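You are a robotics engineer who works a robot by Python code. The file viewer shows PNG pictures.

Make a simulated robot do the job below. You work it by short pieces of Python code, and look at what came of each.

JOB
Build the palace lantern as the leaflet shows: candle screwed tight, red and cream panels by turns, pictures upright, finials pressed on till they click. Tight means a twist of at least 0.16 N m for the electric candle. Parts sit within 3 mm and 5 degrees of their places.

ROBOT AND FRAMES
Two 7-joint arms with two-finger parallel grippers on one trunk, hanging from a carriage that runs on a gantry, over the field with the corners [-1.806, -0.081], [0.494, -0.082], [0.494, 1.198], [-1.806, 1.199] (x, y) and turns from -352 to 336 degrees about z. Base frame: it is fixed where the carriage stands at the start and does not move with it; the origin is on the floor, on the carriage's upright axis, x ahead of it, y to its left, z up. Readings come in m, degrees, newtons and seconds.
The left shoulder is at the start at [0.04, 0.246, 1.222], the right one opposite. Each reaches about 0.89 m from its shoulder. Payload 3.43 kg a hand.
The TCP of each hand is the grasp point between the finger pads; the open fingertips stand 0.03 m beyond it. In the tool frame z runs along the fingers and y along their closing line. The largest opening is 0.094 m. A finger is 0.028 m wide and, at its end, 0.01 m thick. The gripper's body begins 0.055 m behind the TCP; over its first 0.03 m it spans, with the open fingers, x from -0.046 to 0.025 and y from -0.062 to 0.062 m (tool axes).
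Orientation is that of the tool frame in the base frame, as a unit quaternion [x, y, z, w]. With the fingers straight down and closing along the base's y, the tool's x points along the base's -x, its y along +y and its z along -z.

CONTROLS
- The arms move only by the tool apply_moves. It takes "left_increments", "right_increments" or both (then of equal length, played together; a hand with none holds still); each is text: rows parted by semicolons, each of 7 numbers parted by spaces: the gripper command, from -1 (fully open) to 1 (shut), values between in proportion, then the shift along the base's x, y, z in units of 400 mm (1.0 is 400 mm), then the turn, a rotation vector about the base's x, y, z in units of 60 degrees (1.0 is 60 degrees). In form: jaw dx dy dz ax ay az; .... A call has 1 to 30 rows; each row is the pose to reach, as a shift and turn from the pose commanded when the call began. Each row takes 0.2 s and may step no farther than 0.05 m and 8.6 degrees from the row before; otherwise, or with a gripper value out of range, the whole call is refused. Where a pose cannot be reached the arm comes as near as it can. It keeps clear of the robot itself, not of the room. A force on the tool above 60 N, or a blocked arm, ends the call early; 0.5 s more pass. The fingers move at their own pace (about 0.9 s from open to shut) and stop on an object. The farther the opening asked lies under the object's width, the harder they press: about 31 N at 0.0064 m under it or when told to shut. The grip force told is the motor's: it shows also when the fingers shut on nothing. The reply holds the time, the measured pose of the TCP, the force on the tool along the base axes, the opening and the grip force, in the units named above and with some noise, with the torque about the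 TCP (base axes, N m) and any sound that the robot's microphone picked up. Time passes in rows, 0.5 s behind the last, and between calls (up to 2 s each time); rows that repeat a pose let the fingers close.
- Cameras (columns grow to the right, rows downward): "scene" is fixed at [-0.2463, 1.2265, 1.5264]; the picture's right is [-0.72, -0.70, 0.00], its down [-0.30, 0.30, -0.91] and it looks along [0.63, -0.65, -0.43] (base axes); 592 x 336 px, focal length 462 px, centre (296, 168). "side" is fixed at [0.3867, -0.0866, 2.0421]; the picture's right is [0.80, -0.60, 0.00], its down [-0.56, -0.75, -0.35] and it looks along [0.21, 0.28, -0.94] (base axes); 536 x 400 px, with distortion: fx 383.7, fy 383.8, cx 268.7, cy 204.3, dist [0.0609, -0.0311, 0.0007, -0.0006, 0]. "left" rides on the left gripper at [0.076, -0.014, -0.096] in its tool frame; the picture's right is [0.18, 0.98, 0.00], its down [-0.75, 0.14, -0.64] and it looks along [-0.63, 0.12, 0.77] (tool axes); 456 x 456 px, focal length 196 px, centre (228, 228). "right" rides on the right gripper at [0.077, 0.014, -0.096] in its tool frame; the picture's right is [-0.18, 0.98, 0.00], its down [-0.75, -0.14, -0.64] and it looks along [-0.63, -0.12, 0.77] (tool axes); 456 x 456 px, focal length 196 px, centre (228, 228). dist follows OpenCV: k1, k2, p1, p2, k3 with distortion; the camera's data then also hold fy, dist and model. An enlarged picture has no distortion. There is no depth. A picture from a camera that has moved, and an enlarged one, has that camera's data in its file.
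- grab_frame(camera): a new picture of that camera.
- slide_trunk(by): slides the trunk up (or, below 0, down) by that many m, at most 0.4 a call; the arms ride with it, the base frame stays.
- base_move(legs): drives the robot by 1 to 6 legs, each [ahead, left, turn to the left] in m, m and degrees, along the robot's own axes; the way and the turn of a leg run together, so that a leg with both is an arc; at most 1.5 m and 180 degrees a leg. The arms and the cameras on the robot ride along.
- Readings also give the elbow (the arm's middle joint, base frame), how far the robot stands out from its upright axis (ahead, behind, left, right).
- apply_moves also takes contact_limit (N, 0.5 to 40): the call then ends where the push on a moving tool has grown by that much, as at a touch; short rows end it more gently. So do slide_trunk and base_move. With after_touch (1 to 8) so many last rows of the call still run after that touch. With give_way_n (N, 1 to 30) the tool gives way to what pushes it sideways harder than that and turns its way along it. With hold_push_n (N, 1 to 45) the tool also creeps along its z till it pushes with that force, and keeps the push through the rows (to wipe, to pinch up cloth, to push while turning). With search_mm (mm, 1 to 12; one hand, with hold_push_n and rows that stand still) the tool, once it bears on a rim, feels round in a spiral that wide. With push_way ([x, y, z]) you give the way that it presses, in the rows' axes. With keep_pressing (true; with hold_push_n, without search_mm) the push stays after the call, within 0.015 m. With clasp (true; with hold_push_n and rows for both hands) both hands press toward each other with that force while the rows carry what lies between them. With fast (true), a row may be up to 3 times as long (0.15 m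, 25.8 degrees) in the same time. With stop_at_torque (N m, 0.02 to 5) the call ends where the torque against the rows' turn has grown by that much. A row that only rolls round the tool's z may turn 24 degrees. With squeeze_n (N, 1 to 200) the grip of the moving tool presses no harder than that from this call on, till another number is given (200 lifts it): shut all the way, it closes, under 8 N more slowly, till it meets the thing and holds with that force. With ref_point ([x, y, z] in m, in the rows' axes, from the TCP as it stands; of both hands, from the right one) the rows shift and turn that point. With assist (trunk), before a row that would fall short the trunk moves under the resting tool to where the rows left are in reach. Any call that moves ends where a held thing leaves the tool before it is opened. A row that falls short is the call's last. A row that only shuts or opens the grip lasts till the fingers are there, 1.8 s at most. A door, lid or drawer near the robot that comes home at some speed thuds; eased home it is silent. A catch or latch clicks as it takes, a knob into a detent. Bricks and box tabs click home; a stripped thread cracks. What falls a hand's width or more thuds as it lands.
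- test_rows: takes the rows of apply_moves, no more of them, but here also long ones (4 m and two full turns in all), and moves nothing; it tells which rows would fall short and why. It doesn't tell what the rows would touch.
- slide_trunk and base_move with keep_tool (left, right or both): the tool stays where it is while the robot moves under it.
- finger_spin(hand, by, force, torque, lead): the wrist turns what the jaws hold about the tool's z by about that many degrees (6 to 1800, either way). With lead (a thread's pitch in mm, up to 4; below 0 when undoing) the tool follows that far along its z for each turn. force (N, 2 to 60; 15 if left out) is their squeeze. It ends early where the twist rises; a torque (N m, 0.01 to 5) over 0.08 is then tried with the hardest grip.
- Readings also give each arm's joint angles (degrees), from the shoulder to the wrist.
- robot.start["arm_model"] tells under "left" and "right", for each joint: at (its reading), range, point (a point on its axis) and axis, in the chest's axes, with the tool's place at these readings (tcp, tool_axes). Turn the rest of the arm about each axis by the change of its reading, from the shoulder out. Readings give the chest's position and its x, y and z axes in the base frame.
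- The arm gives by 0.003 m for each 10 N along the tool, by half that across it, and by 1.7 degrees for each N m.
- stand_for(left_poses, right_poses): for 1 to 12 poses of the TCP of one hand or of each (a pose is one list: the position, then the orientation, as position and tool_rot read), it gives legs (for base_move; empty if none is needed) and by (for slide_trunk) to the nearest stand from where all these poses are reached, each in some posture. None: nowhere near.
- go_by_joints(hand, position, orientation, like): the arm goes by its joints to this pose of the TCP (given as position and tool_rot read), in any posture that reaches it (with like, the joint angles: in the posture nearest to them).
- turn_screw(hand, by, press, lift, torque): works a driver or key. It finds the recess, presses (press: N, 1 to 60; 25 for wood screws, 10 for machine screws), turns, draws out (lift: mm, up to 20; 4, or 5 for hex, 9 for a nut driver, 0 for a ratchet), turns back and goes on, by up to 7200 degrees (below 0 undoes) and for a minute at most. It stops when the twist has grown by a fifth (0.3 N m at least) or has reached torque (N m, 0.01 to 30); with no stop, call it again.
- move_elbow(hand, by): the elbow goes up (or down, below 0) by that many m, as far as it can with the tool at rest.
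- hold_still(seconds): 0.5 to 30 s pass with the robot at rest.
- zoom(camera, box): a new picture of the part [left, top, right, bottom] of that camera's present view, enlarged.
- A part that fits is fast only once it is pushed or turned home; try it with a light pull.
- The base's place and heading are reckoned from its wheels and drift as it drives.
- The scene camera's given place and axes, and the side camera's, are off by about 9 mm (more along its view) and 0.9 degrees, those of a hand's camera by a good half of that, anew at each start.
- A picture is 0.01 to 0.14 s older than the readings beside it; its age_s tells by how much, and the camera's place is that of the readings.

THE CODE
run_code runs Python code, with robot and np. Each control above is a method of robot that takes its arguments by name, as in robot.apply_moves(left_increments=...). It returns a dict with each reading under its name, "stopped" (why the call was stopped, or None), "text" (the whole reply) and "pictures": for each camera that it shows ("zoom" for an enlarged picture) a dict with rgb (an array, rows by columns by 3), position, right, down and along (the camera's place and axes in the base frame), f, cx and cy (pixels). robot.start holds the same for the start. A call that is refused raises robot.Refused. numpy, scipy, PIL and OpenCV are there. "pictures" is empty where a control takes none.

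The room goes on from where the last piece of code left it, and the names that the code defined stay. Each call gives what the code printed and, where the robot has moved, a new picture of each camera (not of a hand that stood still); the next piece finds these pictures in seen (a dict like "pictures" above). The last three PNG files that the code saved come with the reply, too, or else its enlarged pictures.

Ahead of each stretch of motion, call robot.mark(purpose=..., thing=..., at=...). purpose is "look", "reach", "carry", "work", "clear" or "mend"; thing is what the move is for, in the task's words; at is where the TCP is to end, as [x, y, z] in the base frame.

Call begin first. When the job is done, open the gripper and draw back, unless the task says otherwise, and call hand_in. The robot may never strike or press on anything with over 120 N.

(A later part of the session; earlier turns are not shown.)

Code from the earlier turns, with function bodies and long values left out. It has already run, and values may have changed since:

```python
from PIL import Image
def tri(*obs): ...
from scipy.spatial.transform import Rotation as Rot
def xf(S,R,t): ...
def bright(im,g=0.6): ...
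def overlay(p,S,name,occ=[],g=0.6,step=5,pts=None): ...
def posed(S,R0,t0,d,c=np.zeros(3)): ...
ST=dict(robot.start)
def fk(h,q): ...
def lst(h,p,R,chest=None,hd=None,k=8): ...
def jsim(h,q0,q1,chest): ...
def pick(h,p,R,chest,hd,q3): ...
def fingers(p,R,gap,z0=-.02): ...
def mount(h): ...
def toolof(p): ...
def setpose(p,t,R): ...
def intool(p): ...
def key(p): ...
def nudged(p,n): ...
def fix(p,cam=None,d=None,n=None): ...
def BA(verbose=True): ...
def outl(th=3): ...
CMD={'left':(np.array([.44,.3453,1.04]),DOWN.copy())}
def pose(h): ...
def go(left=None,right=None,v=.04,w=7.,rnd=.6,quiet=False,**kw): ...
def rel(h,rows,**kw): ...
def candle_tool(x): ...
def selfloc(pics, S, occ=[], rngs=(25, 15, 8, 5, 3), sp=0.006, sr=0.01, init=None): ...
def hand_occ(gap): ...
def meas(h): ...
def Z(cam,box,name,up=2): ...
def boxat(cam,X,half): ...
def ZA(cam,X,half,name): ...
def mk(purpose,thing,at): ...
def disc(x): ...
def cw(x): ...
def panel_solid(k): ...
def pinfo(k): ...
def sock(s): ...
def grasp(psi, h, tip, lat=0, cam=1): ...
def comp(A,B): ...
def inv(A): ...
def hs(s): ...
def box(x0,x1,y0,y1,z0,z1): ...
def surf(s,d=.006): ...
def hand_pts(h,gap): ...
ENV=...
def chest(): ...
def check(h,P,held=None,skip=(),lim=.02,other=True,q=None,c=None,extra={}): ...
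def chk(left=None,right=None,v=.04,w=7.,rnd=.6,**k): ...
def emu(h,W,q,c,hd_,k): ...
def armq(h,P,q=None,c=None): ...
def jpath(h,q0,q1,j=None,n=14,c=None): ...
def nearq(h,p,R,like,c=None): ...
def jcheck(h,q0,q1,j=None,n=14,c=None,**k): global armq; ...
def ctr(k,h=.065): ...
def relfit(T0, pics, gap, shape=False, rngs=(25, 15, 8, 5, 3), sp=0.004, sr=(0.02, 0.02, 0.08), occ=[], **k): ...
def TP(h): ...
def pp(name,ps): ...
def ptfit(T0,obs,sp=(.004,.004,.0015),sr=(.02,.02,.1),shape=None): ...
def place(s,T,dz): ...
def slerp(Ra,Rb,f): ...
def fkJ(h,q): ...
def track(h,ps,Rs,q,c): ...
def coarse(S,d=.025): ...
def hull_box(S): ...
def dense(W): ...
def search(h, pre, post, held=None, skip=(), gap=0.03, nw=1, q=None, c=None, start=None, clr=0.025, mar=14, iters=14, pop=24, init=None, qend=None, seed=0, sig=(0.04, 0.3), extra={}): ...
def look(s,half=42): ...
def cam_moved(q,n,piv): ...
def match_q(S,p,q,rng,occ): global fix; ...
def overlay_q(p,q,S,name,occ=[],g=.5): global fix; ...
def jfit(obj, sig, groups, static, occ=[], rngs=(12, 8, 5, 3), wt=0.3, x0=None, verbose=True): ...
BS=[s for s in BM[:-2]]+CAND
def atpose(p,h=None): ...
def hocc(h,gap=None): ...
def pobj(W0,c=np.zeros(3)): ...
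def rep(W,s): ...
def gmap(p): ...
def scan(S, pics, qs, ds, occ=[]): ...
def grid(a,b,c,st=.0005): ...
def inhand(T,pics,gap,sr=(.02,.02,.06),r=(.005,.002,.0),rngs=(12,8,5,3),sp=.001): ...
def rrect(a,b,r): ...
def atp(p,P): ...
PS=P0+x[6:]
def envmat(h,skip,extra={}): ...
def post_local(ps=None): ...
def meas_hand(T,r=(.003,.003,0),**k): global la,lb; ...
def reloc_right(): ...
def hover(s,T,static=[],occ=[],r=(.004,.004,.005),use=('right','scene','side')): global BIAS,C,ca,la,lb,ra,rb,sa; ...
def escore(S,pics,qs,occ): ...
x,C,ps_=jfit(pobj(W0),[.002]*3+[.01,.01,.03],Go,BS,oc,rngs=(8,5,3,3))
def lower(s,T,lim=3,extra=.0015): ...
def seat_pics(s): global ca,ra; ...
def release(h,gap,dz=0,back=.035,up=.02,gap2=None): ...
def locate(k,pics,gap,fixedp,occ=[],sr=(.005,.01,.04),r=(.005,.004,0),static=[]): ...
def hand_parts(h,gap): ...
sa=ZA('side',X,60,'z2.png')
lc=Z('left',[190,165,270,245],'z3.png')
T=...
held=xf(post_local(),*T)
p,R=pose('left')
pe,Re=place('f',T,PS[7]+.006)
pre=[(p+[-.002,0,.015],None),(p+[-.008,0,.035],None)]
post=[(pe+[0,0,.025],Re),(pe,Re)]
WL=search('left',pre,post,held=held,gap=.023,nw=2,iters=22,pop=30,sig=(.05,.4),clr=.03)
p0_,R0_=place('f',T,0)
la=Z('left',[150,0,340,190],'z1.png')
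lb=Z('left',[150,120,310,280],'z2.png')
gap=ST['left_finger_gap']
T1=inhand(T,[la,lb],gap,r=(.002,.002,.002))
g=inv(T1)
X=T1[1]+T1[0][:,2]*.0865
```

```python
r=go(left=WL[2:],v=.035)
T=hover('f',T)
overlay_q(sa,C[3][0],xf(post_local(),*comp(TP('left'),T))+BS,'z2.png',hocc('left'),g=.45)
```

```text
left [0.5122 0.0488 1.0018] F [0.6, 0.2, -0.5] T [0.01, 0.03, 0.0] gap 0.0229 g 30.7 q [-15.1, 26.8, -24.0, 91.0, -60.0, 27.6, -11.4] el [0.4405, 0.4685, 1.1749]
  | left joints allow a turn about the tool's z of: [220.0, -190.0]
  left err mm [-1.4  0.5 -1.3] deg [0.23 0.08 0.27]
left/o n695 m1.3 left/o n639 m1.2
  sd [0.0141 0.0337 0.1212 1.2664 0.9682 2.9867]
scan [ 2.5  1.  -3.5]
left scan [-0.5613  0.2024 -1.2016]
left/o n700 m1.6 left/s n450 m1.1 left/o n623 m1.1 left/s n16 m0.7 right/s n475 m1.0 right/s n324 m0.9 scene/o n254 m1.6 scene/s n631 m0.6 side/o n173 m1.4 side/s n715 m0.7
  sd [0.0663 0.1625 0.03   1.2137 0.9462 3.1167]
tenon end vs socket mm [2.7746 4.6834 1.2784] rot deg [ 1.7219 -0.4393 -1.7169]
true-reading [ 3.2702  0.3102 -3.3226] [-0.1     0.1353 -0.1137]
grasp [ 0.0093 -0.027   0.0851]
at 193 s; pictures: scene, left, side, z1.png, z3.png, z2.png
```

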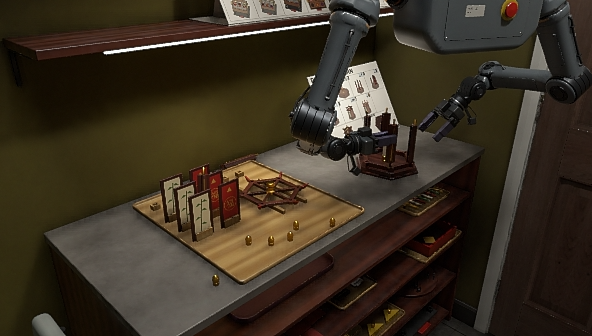

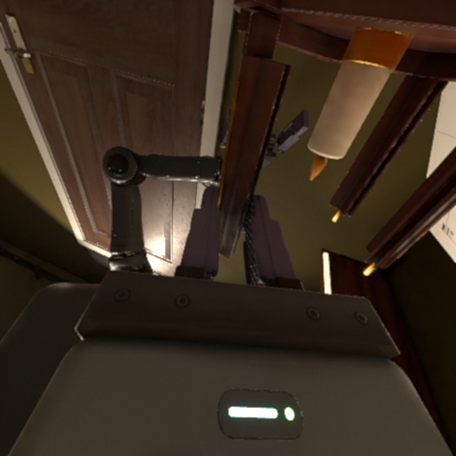

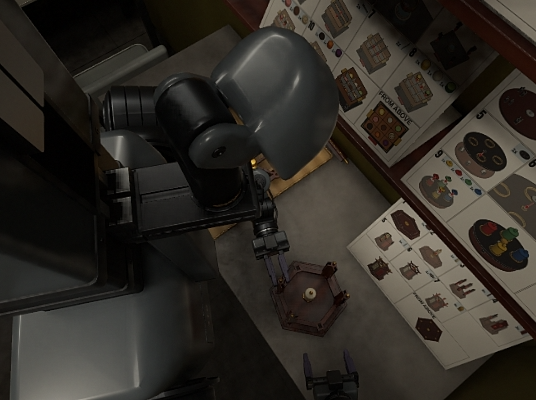

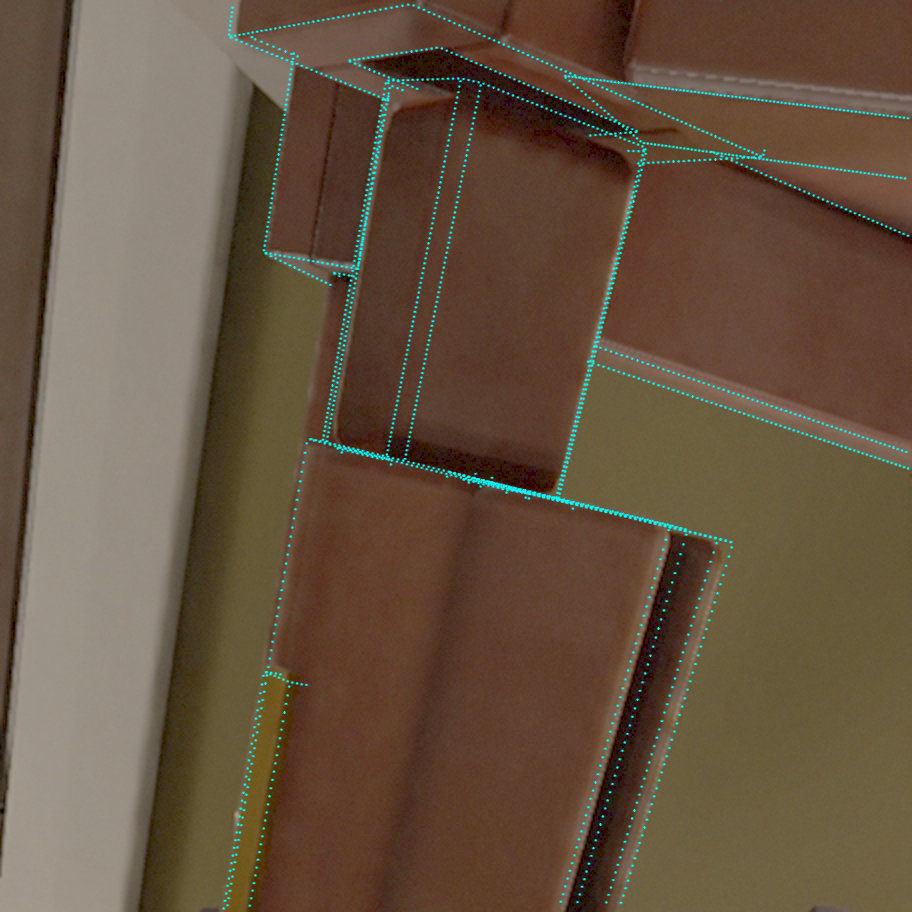

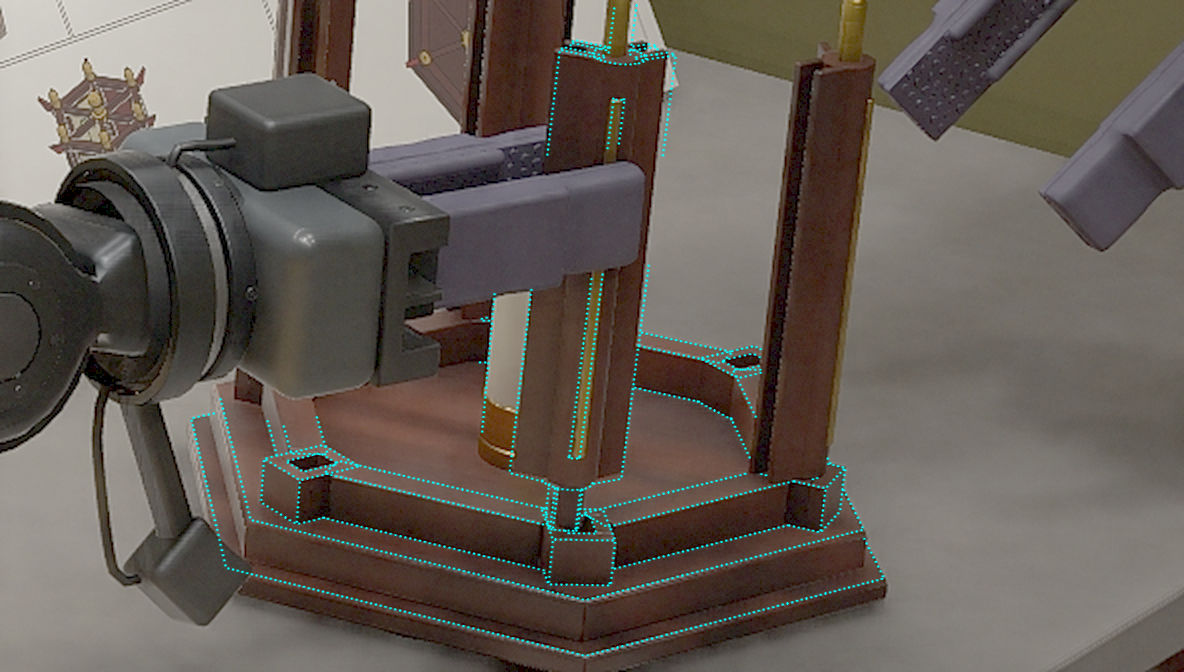

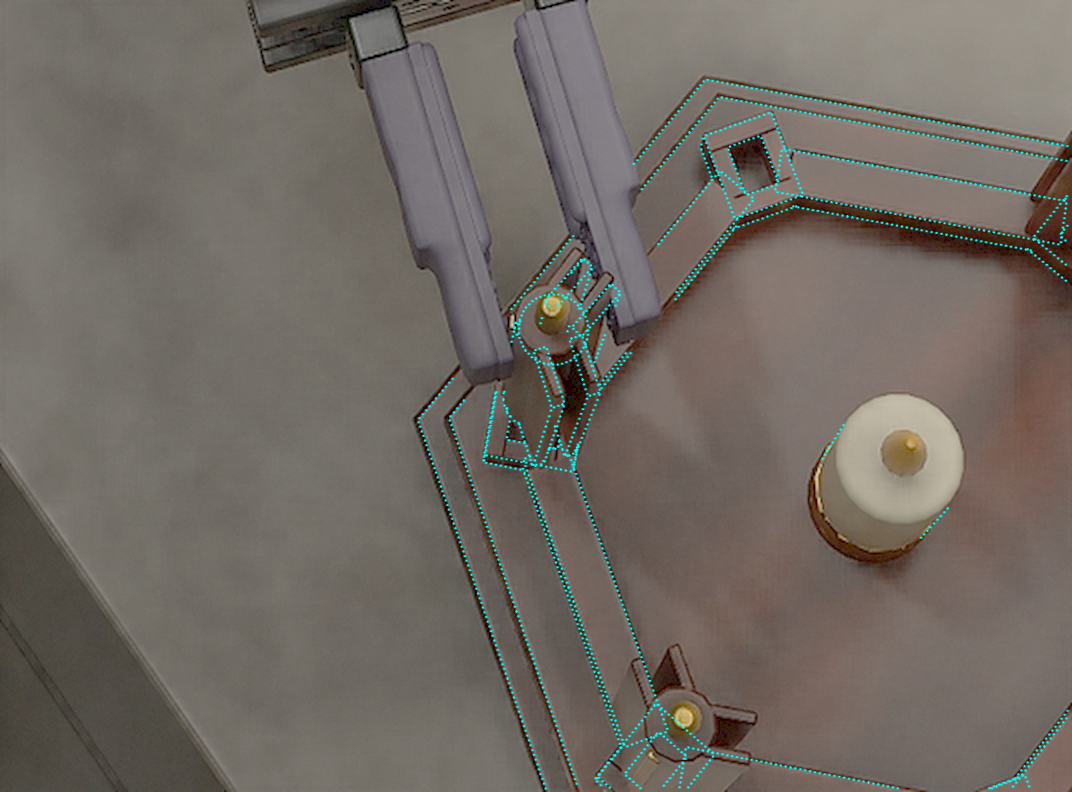

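```python
X=sock('f')[1]
cb=ZA('scene',X+[0,0,.085],34,'z1.png');sb=ZA('side',X+[0,0,.08],20,'z2.png');cc_=ZA('scene',X+[0,0,.02],14,'z3.png')
for p_,n in((cb,'z1.png'),(sb,'z2.png'),(cc_,'z3.png')):Image.fromarray(bright(p_['rgb'],.45)).save(n)
```

```text
at 193 s; pictures: z1.png, z2.png, z3.png
```

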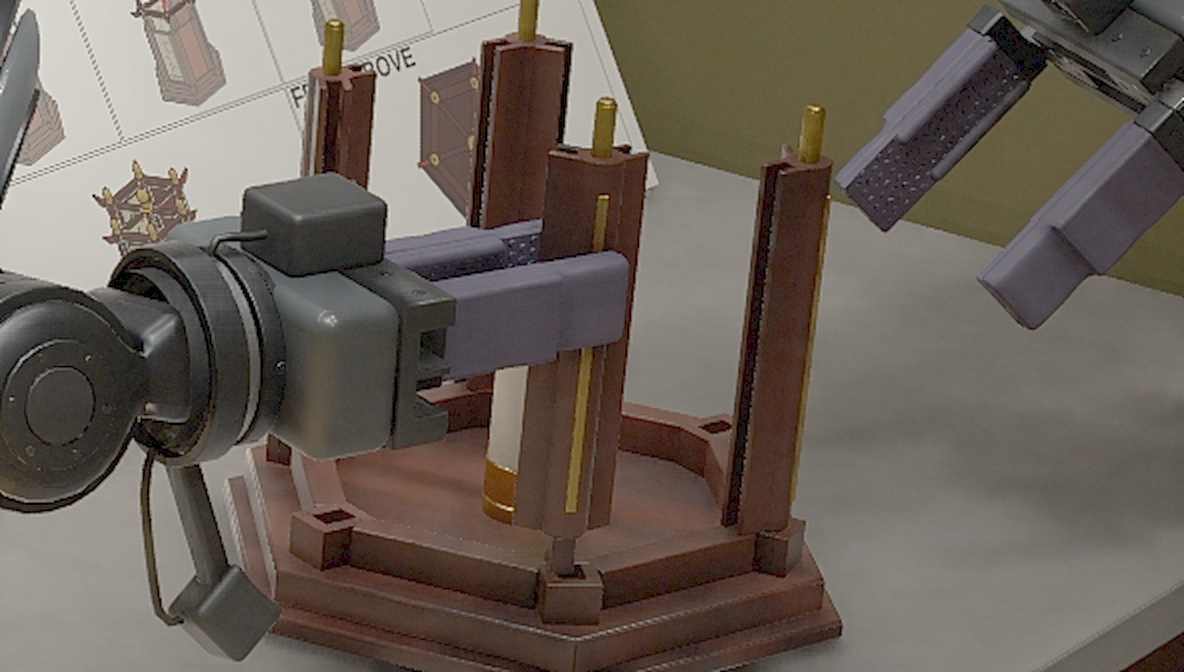

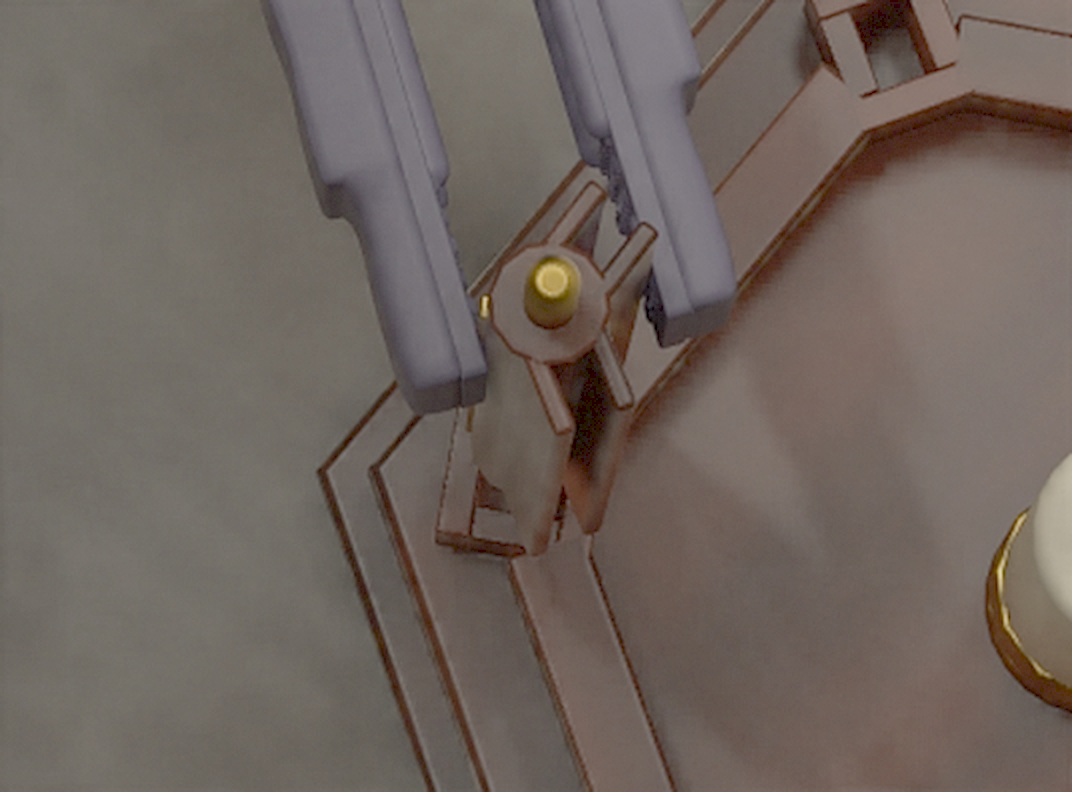

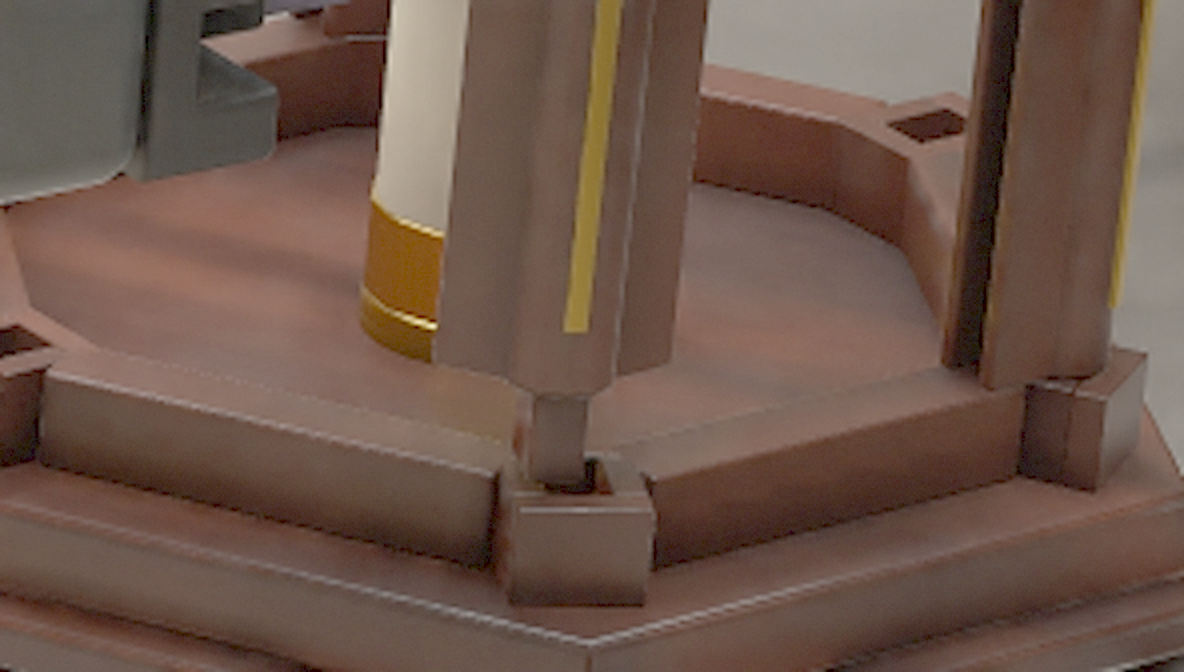

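```python
tp,e=tri((cb,607,100),(sb,552,277));print(tp-sock('f')[1],e)
W0=comp(TP('left'),T)
def reinit(W0,tp):
    f0=W0[1]-W0[0][:,2]*PS[7];z=(tp-f0)/np.linalg.norm(tp-f0);print('len',np.linalg.norm(tp-f0),PS[0]+PS[7]+PS[9])
    Rn=Rot.from_rotvec(np.cross(W0[0][:,2],z)).as_matrix()@W0[0];return Rn,f0+z*PS[7]
W0=reinit(W0,tp);rep(W0,'f')
L0=pose('left');oc=hocc('left')+hocc('right')+sum([ENV[k] for k in ENV if k[0]=='S'],[])
for use in((0,1,2),(1,2)):
    G=[([atp(la,L0),atp(lb,L0)],.002,.006),([cb,cc_],.001,.0002),([sb,sa],.001,.0002)];G=[G[i] for i in use]
    x,C,ps_=jfit(pobj(W0),[.002]*3+[.01,.01,.03],G,BS,oc,rngs=(7,5,3,3))
    W=posed([],*W0,x)[1:];rep(W,'f');print(ps_[-2:]);print('tip',(W[1]+W[0][:,2]*.149-tp)*1000)
    if use==(0,1,2):Wa,La=W,ps_[0]
S=xf(post_local(),*W)+BS
overlay_q(cb,C[-2][0],S,'z1.png',oc,g=.45);overlay_q(sb,C[-1][0],S,'z2.png',oc,g=.45);overlay_q(cc_,C[-2][1],S,'z3.png',oc,g=.45)
```

```text
[ 0.0045 -0.0039  0.1487] [4.6, 4.6]
len 0.14769547378290207 0.1626199752035417
tenon end vs socket mm [2.7746 4.6834 1.2784] rot deg [ 3.3207  0.7033 -1.6932]
left/o n652 m1.9 left/s n463 m1.1 left/o n499 m1.4 left/s n17 m0.1 scene/o n253 m1.1 scene/s n527 m0.7 scene/o n239 m1.4 scene/s n973 m1.1 side/o n235 m1.3 side/s n569 m1.3 side/o n176 m1.3 side/s n720 m0.7
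  sd [0.0441 0.089  0.0256 0.8403 0.7098 3.139 ]
tenon end vs socket mm [2.345  4.2594 1.462 ] rot deg [ 2.9318  0.7242 -1.2703]
[array([ 0.0003, -0.0003, -0.0004,  0.0001,  0.    , -0.    ]), array([-0.0005,  0.0002,  0.0015,  0.    ,  0.    ,  0.0001])]
tip [-0.1532 -0.1815 15.1331]
scene/o n254 m1.0 scene/s n527 m0.7 scene/o n246 m1.3 scene/s n971 m1.1 side/o n234 m1.2 side/s n567 m1.2 side/o n175 m1.3 side/s n719 m0.7
  sd [0.0895 0.1203 0.138  1.0053 1.1575 5.0965]
tenon end vs socket mm [2.2899 4.5827 1.3105] rot deg [ 3.1332  0.6445 -0.1616]
[array([ 0.0003, -0.0003, -0.0005,  0.0001,  0.    , -0.    ]), array([-0.0005,  0.0002,  0.0014,  0.    ,  0.    ,  0.0001])]
tip [-0.3546 -0.4097 14.954 ]
at 193 s; pictures: z1.png, z2.png, z3.png
```

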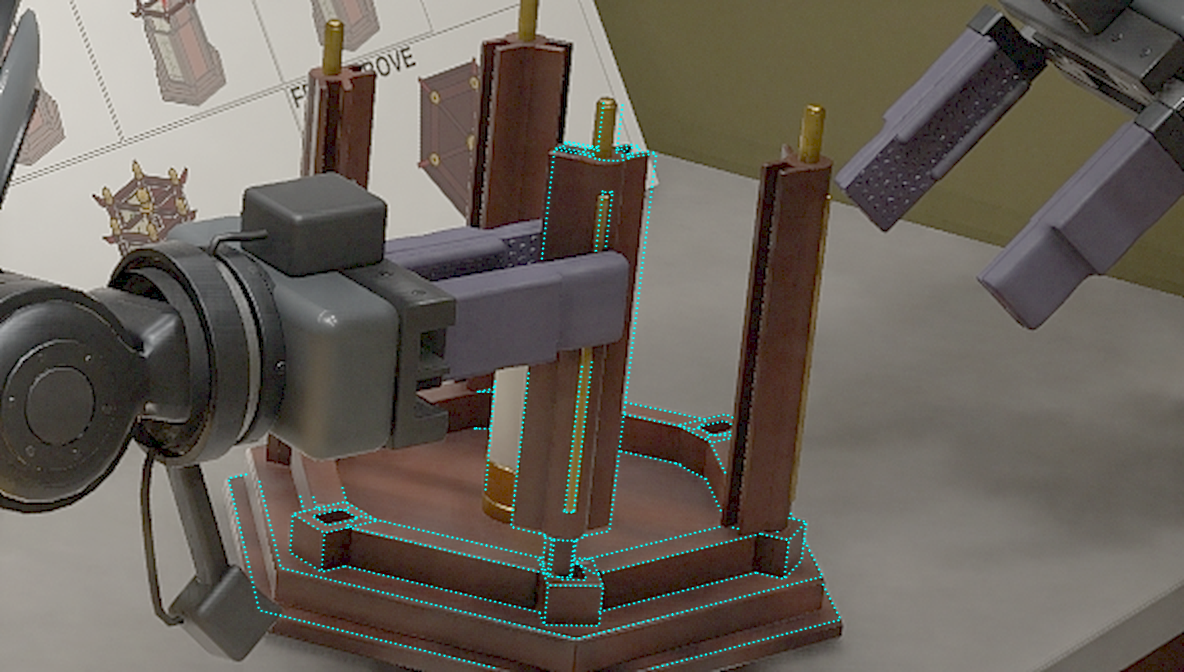

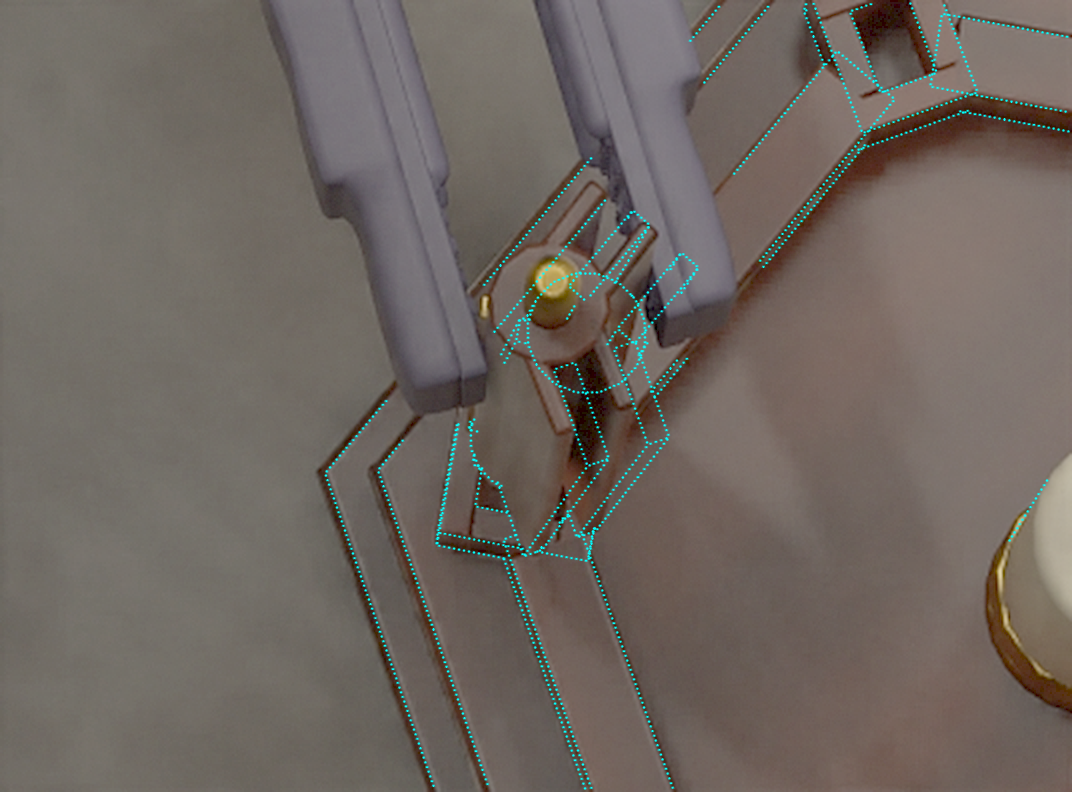

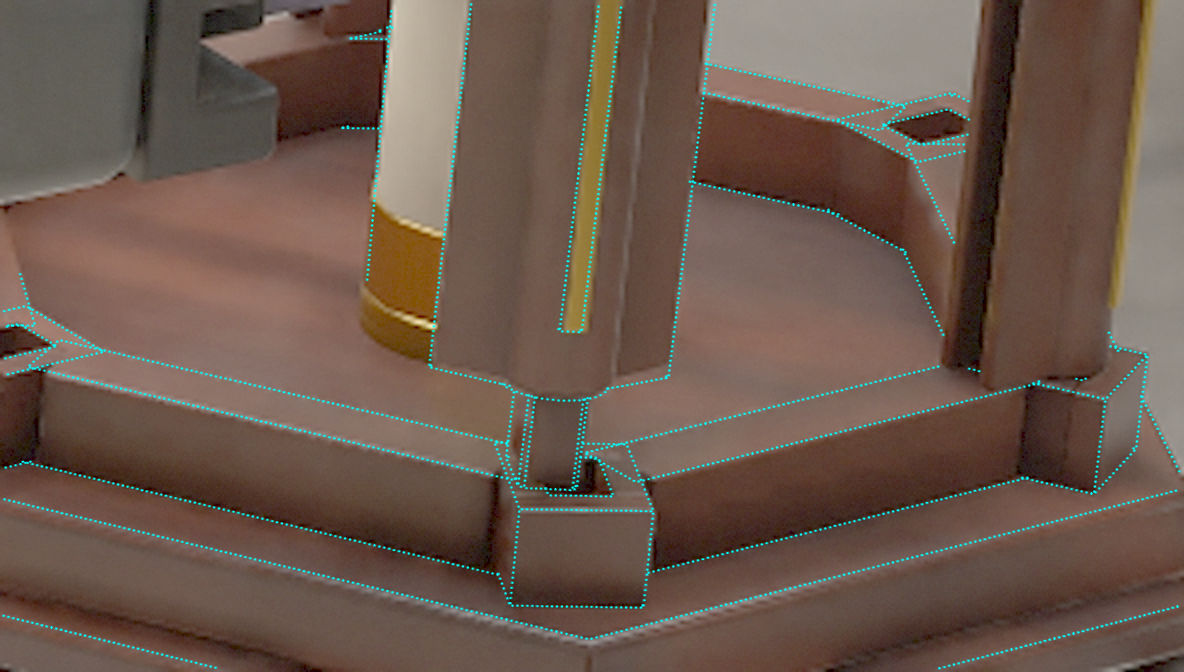

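```python
tp,e=tri((C[-2][0],607,100),(C[-1][0],552,277));print(tp-sock('f')[1],e)
W0=reinit(W,tp);rep(W0,'f')
for use in((1,2),(0,1,2)):
    G=[([atp(la,L0),atp(lb,L0)],.002,.006),([cb,cc_],.001,.0002),([sb,sa],.001,.0002)];G=[G[i] for i in use]
    x,C,ps_=jfit(pobj(W0),[.002]*3+[.01,.01,.03],G,BS,oc,rngs=(7,5,3,3))
    W=posed([],*W0,x)[1:];rep(W,'f');print(ps_[-2:]);print('tip',(W[1]+W[0][:,2]*.149-tp)*1000)
    if use==(1,2):Wa=W
S=xf(post_local(),*W)+BS
overlay_q(la,C[0][0],S,'z1.png',oc,g=.45);overlay_q(sb,C[-1][0],S,'z2.png',oc,g=.45);overlay_q(cb,C[-2][0],S,'z3.png',oc,g=.45)
print(ps_[0][0]-L0[0])
```

```text
[0.0022 0.0025 0.1652] [0.1, 0.1]
len 0.16388393063436907 0.1626199752035417
tenon end vs socket mm [2.2898 4.5829 1.3105] rot deg [ 0.7174 -0.0285 -0.1664]
scene/o n244 m0.8 scene/s n528 m0.7 scene/o n246 m1.6 scene/s n977 m1.1 side/o n292 m1.3 side/s n570 m1.2 side/o n184 m1.2 side/s n723 m0.7
  sd [0.087  0.1195 0.1588 0.9117 1.0564 3.7639]
tenon end vs socket mm [1.9101 4.3247 1.4594] rot deg [0.6845 0.0565 1.4549]
[array([ 0.0003, -0.0003, -0.0005,  0.    ,  0.    , -0.    ]), array([-0.0005,  0.0001,  0.0016,  0.    ,  0.    ,  0.0001])]
tip [-0.1098 -0.1489 -1.1222]
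left/o n648 m1.5 left/s n453 m1.1 left/o n642 m1.3 left/s n17 m0.4 scene/o n243 m1.0 scene/s n528 m0.7 scene/o n246 m1.3 scene/s n975 m1.1 side/o n291 m1.1 side/s n565 m1.2 side/o n180 m1.1 side/s n721 m0.7
  sd [0.0433 0.0886 0.0254 0.7755 0.6339 2.4265]
tenon end vs socket mm [2.3639 4.2234 1.4728] rot deg [ 0.6801 -0.1566  0.4979]
[array([ 0.0004, -0.0004, -0.0006,  0.    ,  0.    , -0.    ]), array([-0.0006,  0.0001,  0.0016,  0.    ,  0.    ,  0.0001])]
tip [-0.277  -0.2418 -1.1092]
[-0.0003  0.0006  0.0001]
at 193 s; pictures: z1.png, z2.png, z3.png
```

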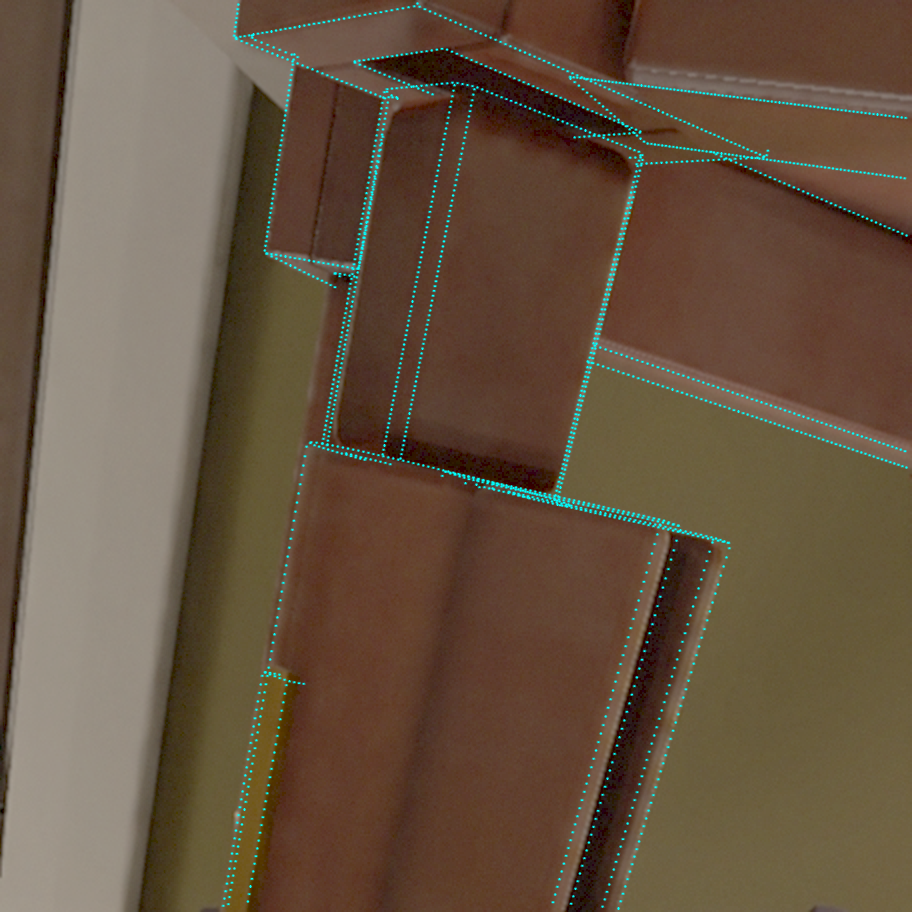

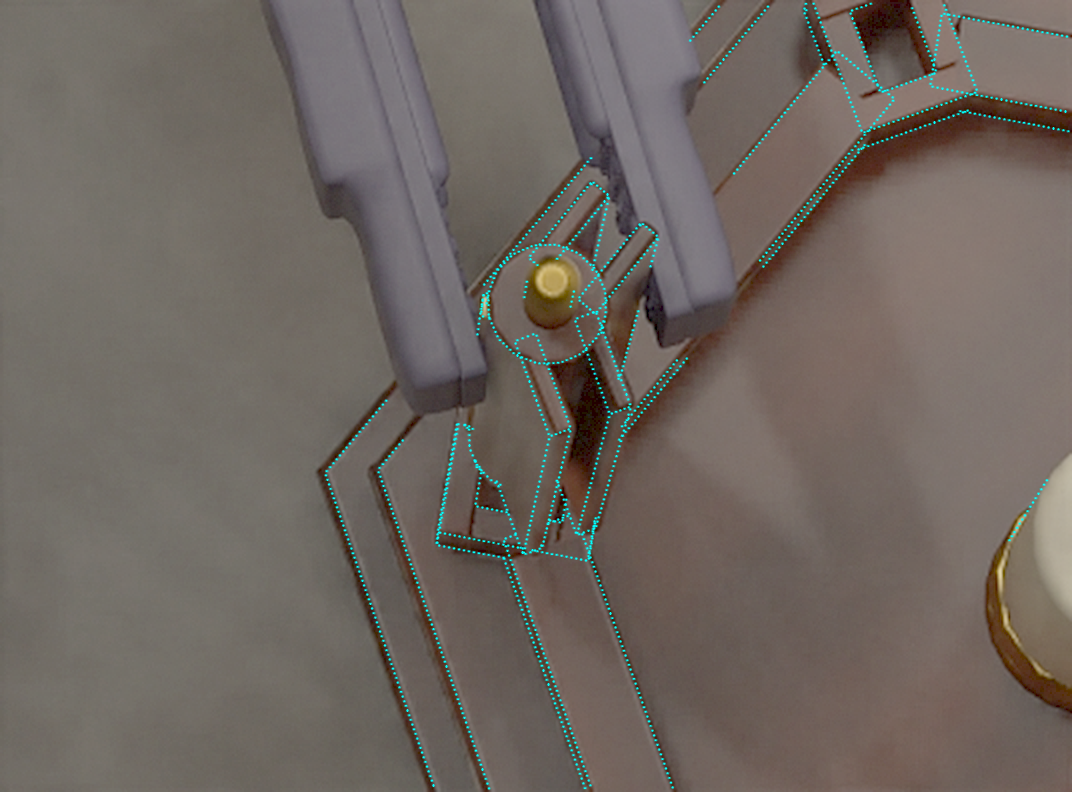

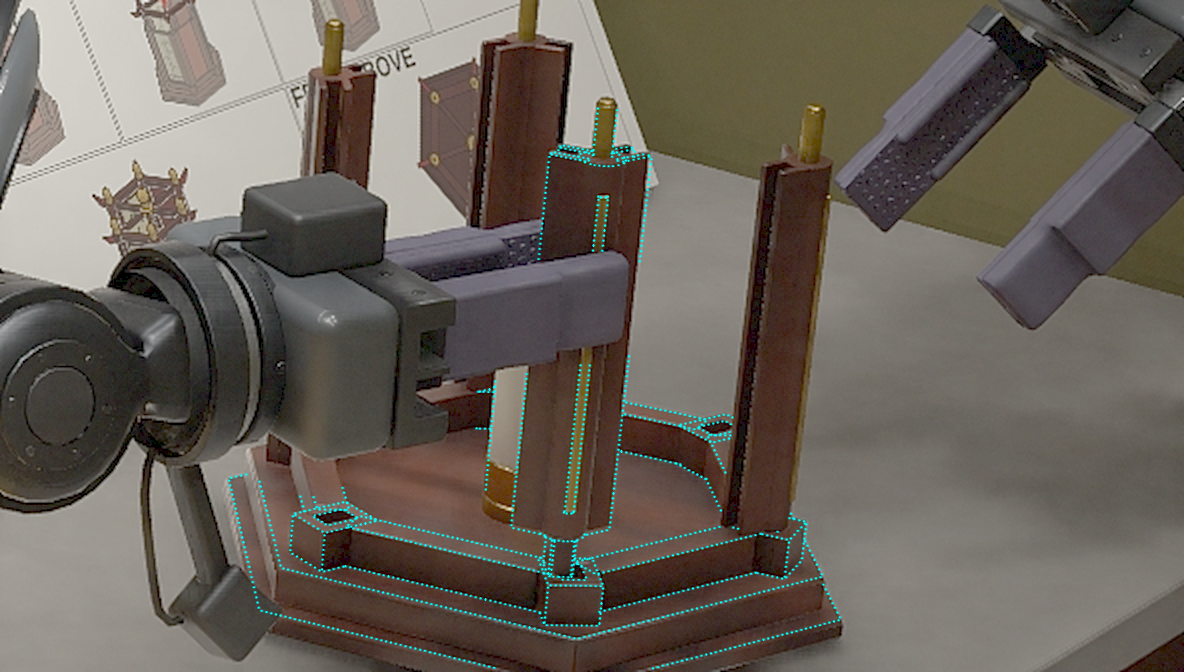

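```python
W=(W[0],W[1]+[-.0001,0,0]);CMD['left']=ps_[0];BIAS=ps_[0][0]-meas('left')[0];T=comp(inv(TP('left')),W)
r=lower('f',T)
cc_=ZA('scene',sock('f')[1]+[0,0,.02],14,'z3.png');overlay_q(cc_,C[-2][1],xf(post_local(),*sock('f')),'z3.png',BS,g=.45)
la=Z('left',[205,0,315,110],'z1.png');Image.fromarray(bright(la['rgb'],.45)).save('z1.png')
```

```text
corr [ -1.7889  -3.1645 -15.4001] [-0.6801  0.1566 -0.4979]
STOPPED stopped in row 6 (left hand): the force on the tool changed by as much as was asked; the commanded pose now lies on the row's line, as far along as the tool got
left [0.5127 0.0474 0.999 ] F [-0.6, 0.1, 1.5] T [0.04, 0.04, -0.02] gap 0.0229 g 30.5 q [-13.9, 26.5, -25.0, 89.6, -60.4, 28.4, -12.2] el [0.4434, 0.466, 1.1767]
  | left joints allow a turn about the tool's z of: [220.0, -190.0]
  | stopped in row 6 (left hand): the force on the tool changed by as much as was asked; the commanded pose now lies on the row's line, as far along as the tool got
above seat (reading) mm [ 2.2889  1.7645 12.6001]
at 195 s; pictures: scene, left, side, z3.png, z1.png
```

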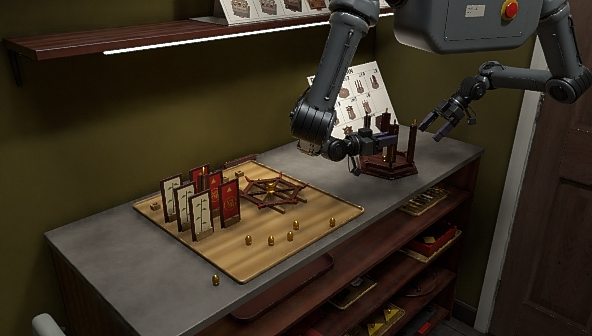

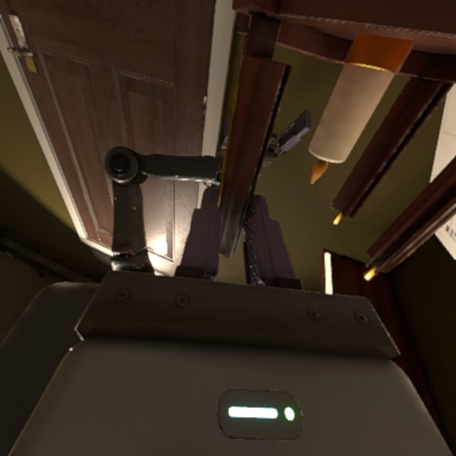

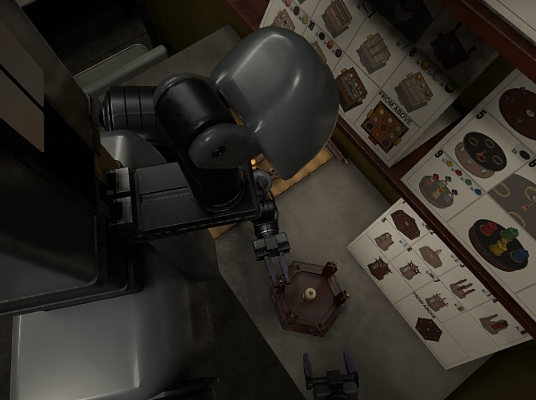

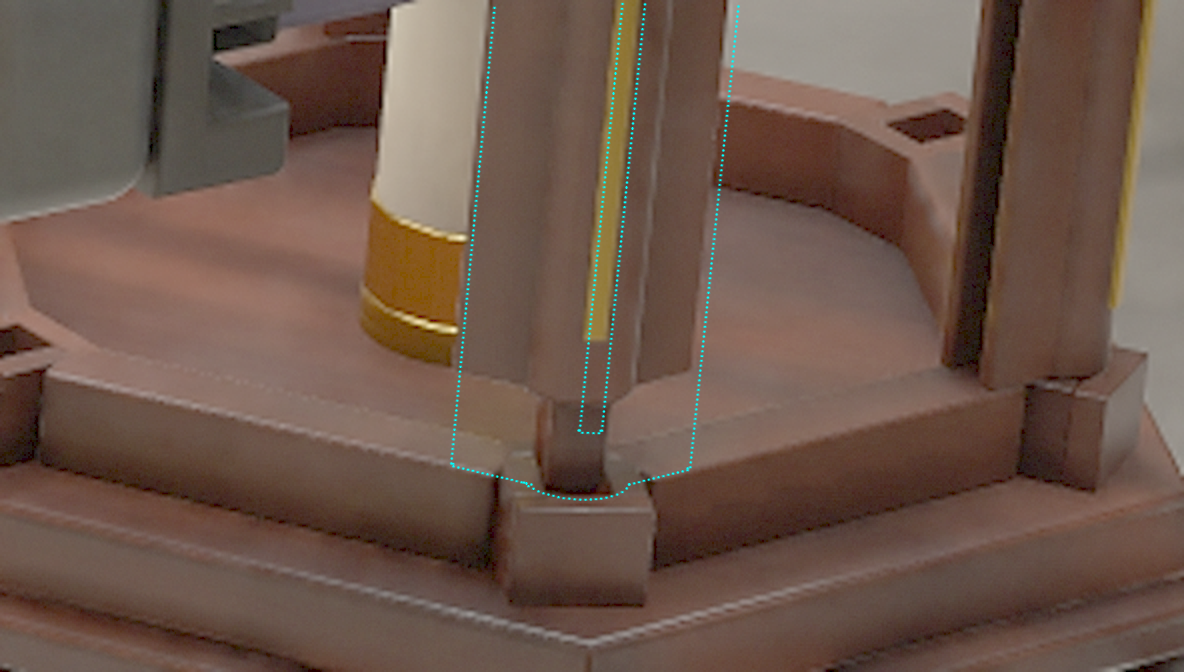

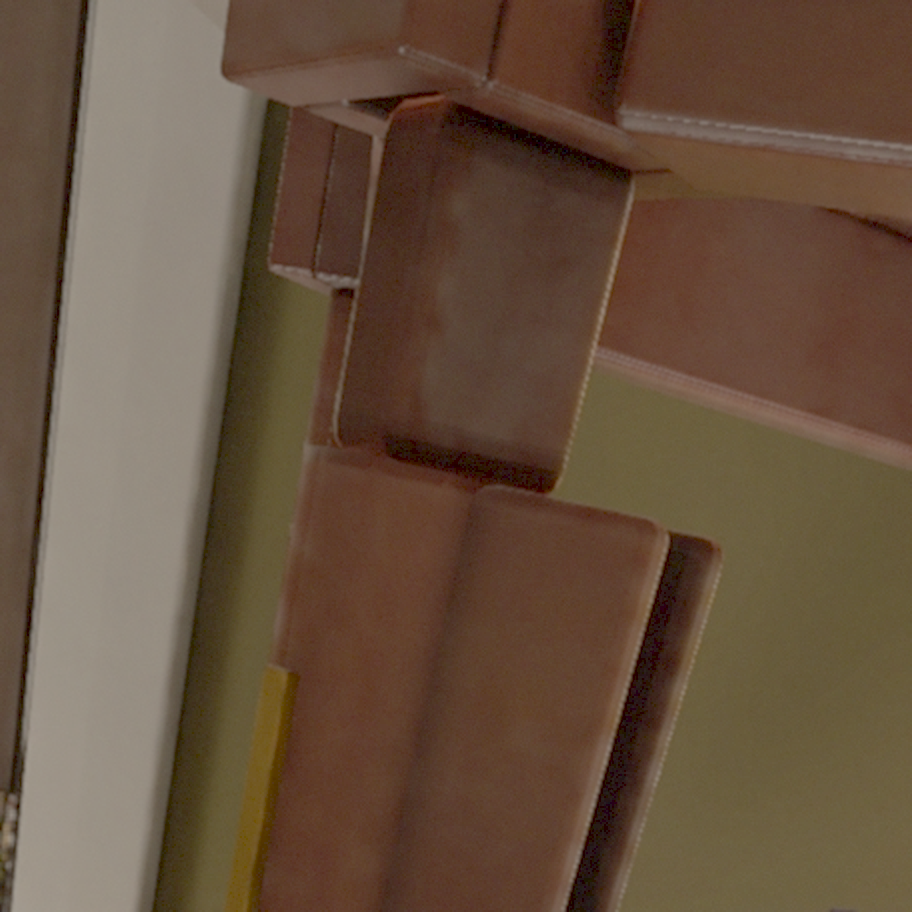

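```python
def refit(s,W0,use=(0,1,2),rng=(7,5,3,3),show_=True):
    global la,lb,cb,cc_,sb,C,ps_
    X=sock(s)[1];cb=ZA('scene',X+[0,0,.085],34,'z1.png');sb=ZA('side',X+[0,0,.08],20,'z2.png');cc_=ZA('scene',X+[0,0,.02],14,'z3.png')
    la=Z('left',[205,0,315,110],'z3.png');lb=Z('left',[180,100,290,260],'z2.png')
    L0=comp(W0,inv(T))[::-1];oc=hocc('left')+hocc('right')+sum([ENV[k] for k in ENV if k[0]=='S'],[])
    G=[([atp(la,L0),atp(lb,L0)],.002,.006),([cb,cc_],.001,.0002),([sb],.001,.0002)]
    x,C,ps_=jfit(pobj(W0),[.002]*3+[.01,.01,.03],[G[i] for i in use],BS,oc,rngs=rng)
    W=posed([],*W0,x)[1:];rep(W,s);S=xf(post_local(),*W)+BS
    if 0 in use:overlay_q(la,C[0][0],S,'z1.png',oc,g=.45)
    overlay_q(sb,C[-1][0],S,'z2.png',oc,g=.45);overlay_q(cc_,C[-2][1],S,'z3.png',oc,g=.45)
    return W
Rs,ts=sock('f');W0=(Rs,ts+[.0008,.0008,.0134])
Wb=refit('f',W0,(1,2));W=refit('f',W0);print(Rs.T@(W[1]-W[0][:,2]*PS[7]-ts)*1000)
```

```text
scene/o n237 m1.0 scene/s n506 m0.7 scene/o n263 m0.9 scene/s n942 m1.1 side/o n276 m1.3 side/s n532 m1.1
  sd [0.0888 0.1381 0.125  1.0401 1.225  4.6153]
tenon end vs socket mm [0.0915 1.403  0.3864] rot deg [0.3637 0.1993 0.9342]
left/o n669 m1.6 left/s n367 m1.3 left/o n642 m1.1 left/s n15 m0.5 scene/o n233 m1.1 scene/s n509 m0.7 scene/o n253 m1.2 scene/s n945 m1.1 side/o n270 m1.3 side/s n508 m1.3
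  sd [0.0534 0.1096 0.0256 0.9072 0.7984 2.606 ]
tenon end vs socket mm [ 0.4767  1.1833 -0.3626] rot deg [0.4569 0.0098 0.8607]
[ 0.5372 -1.1571 -0.3626]
at 195 s; pictures: z1.png, z2.png, z3.png
```

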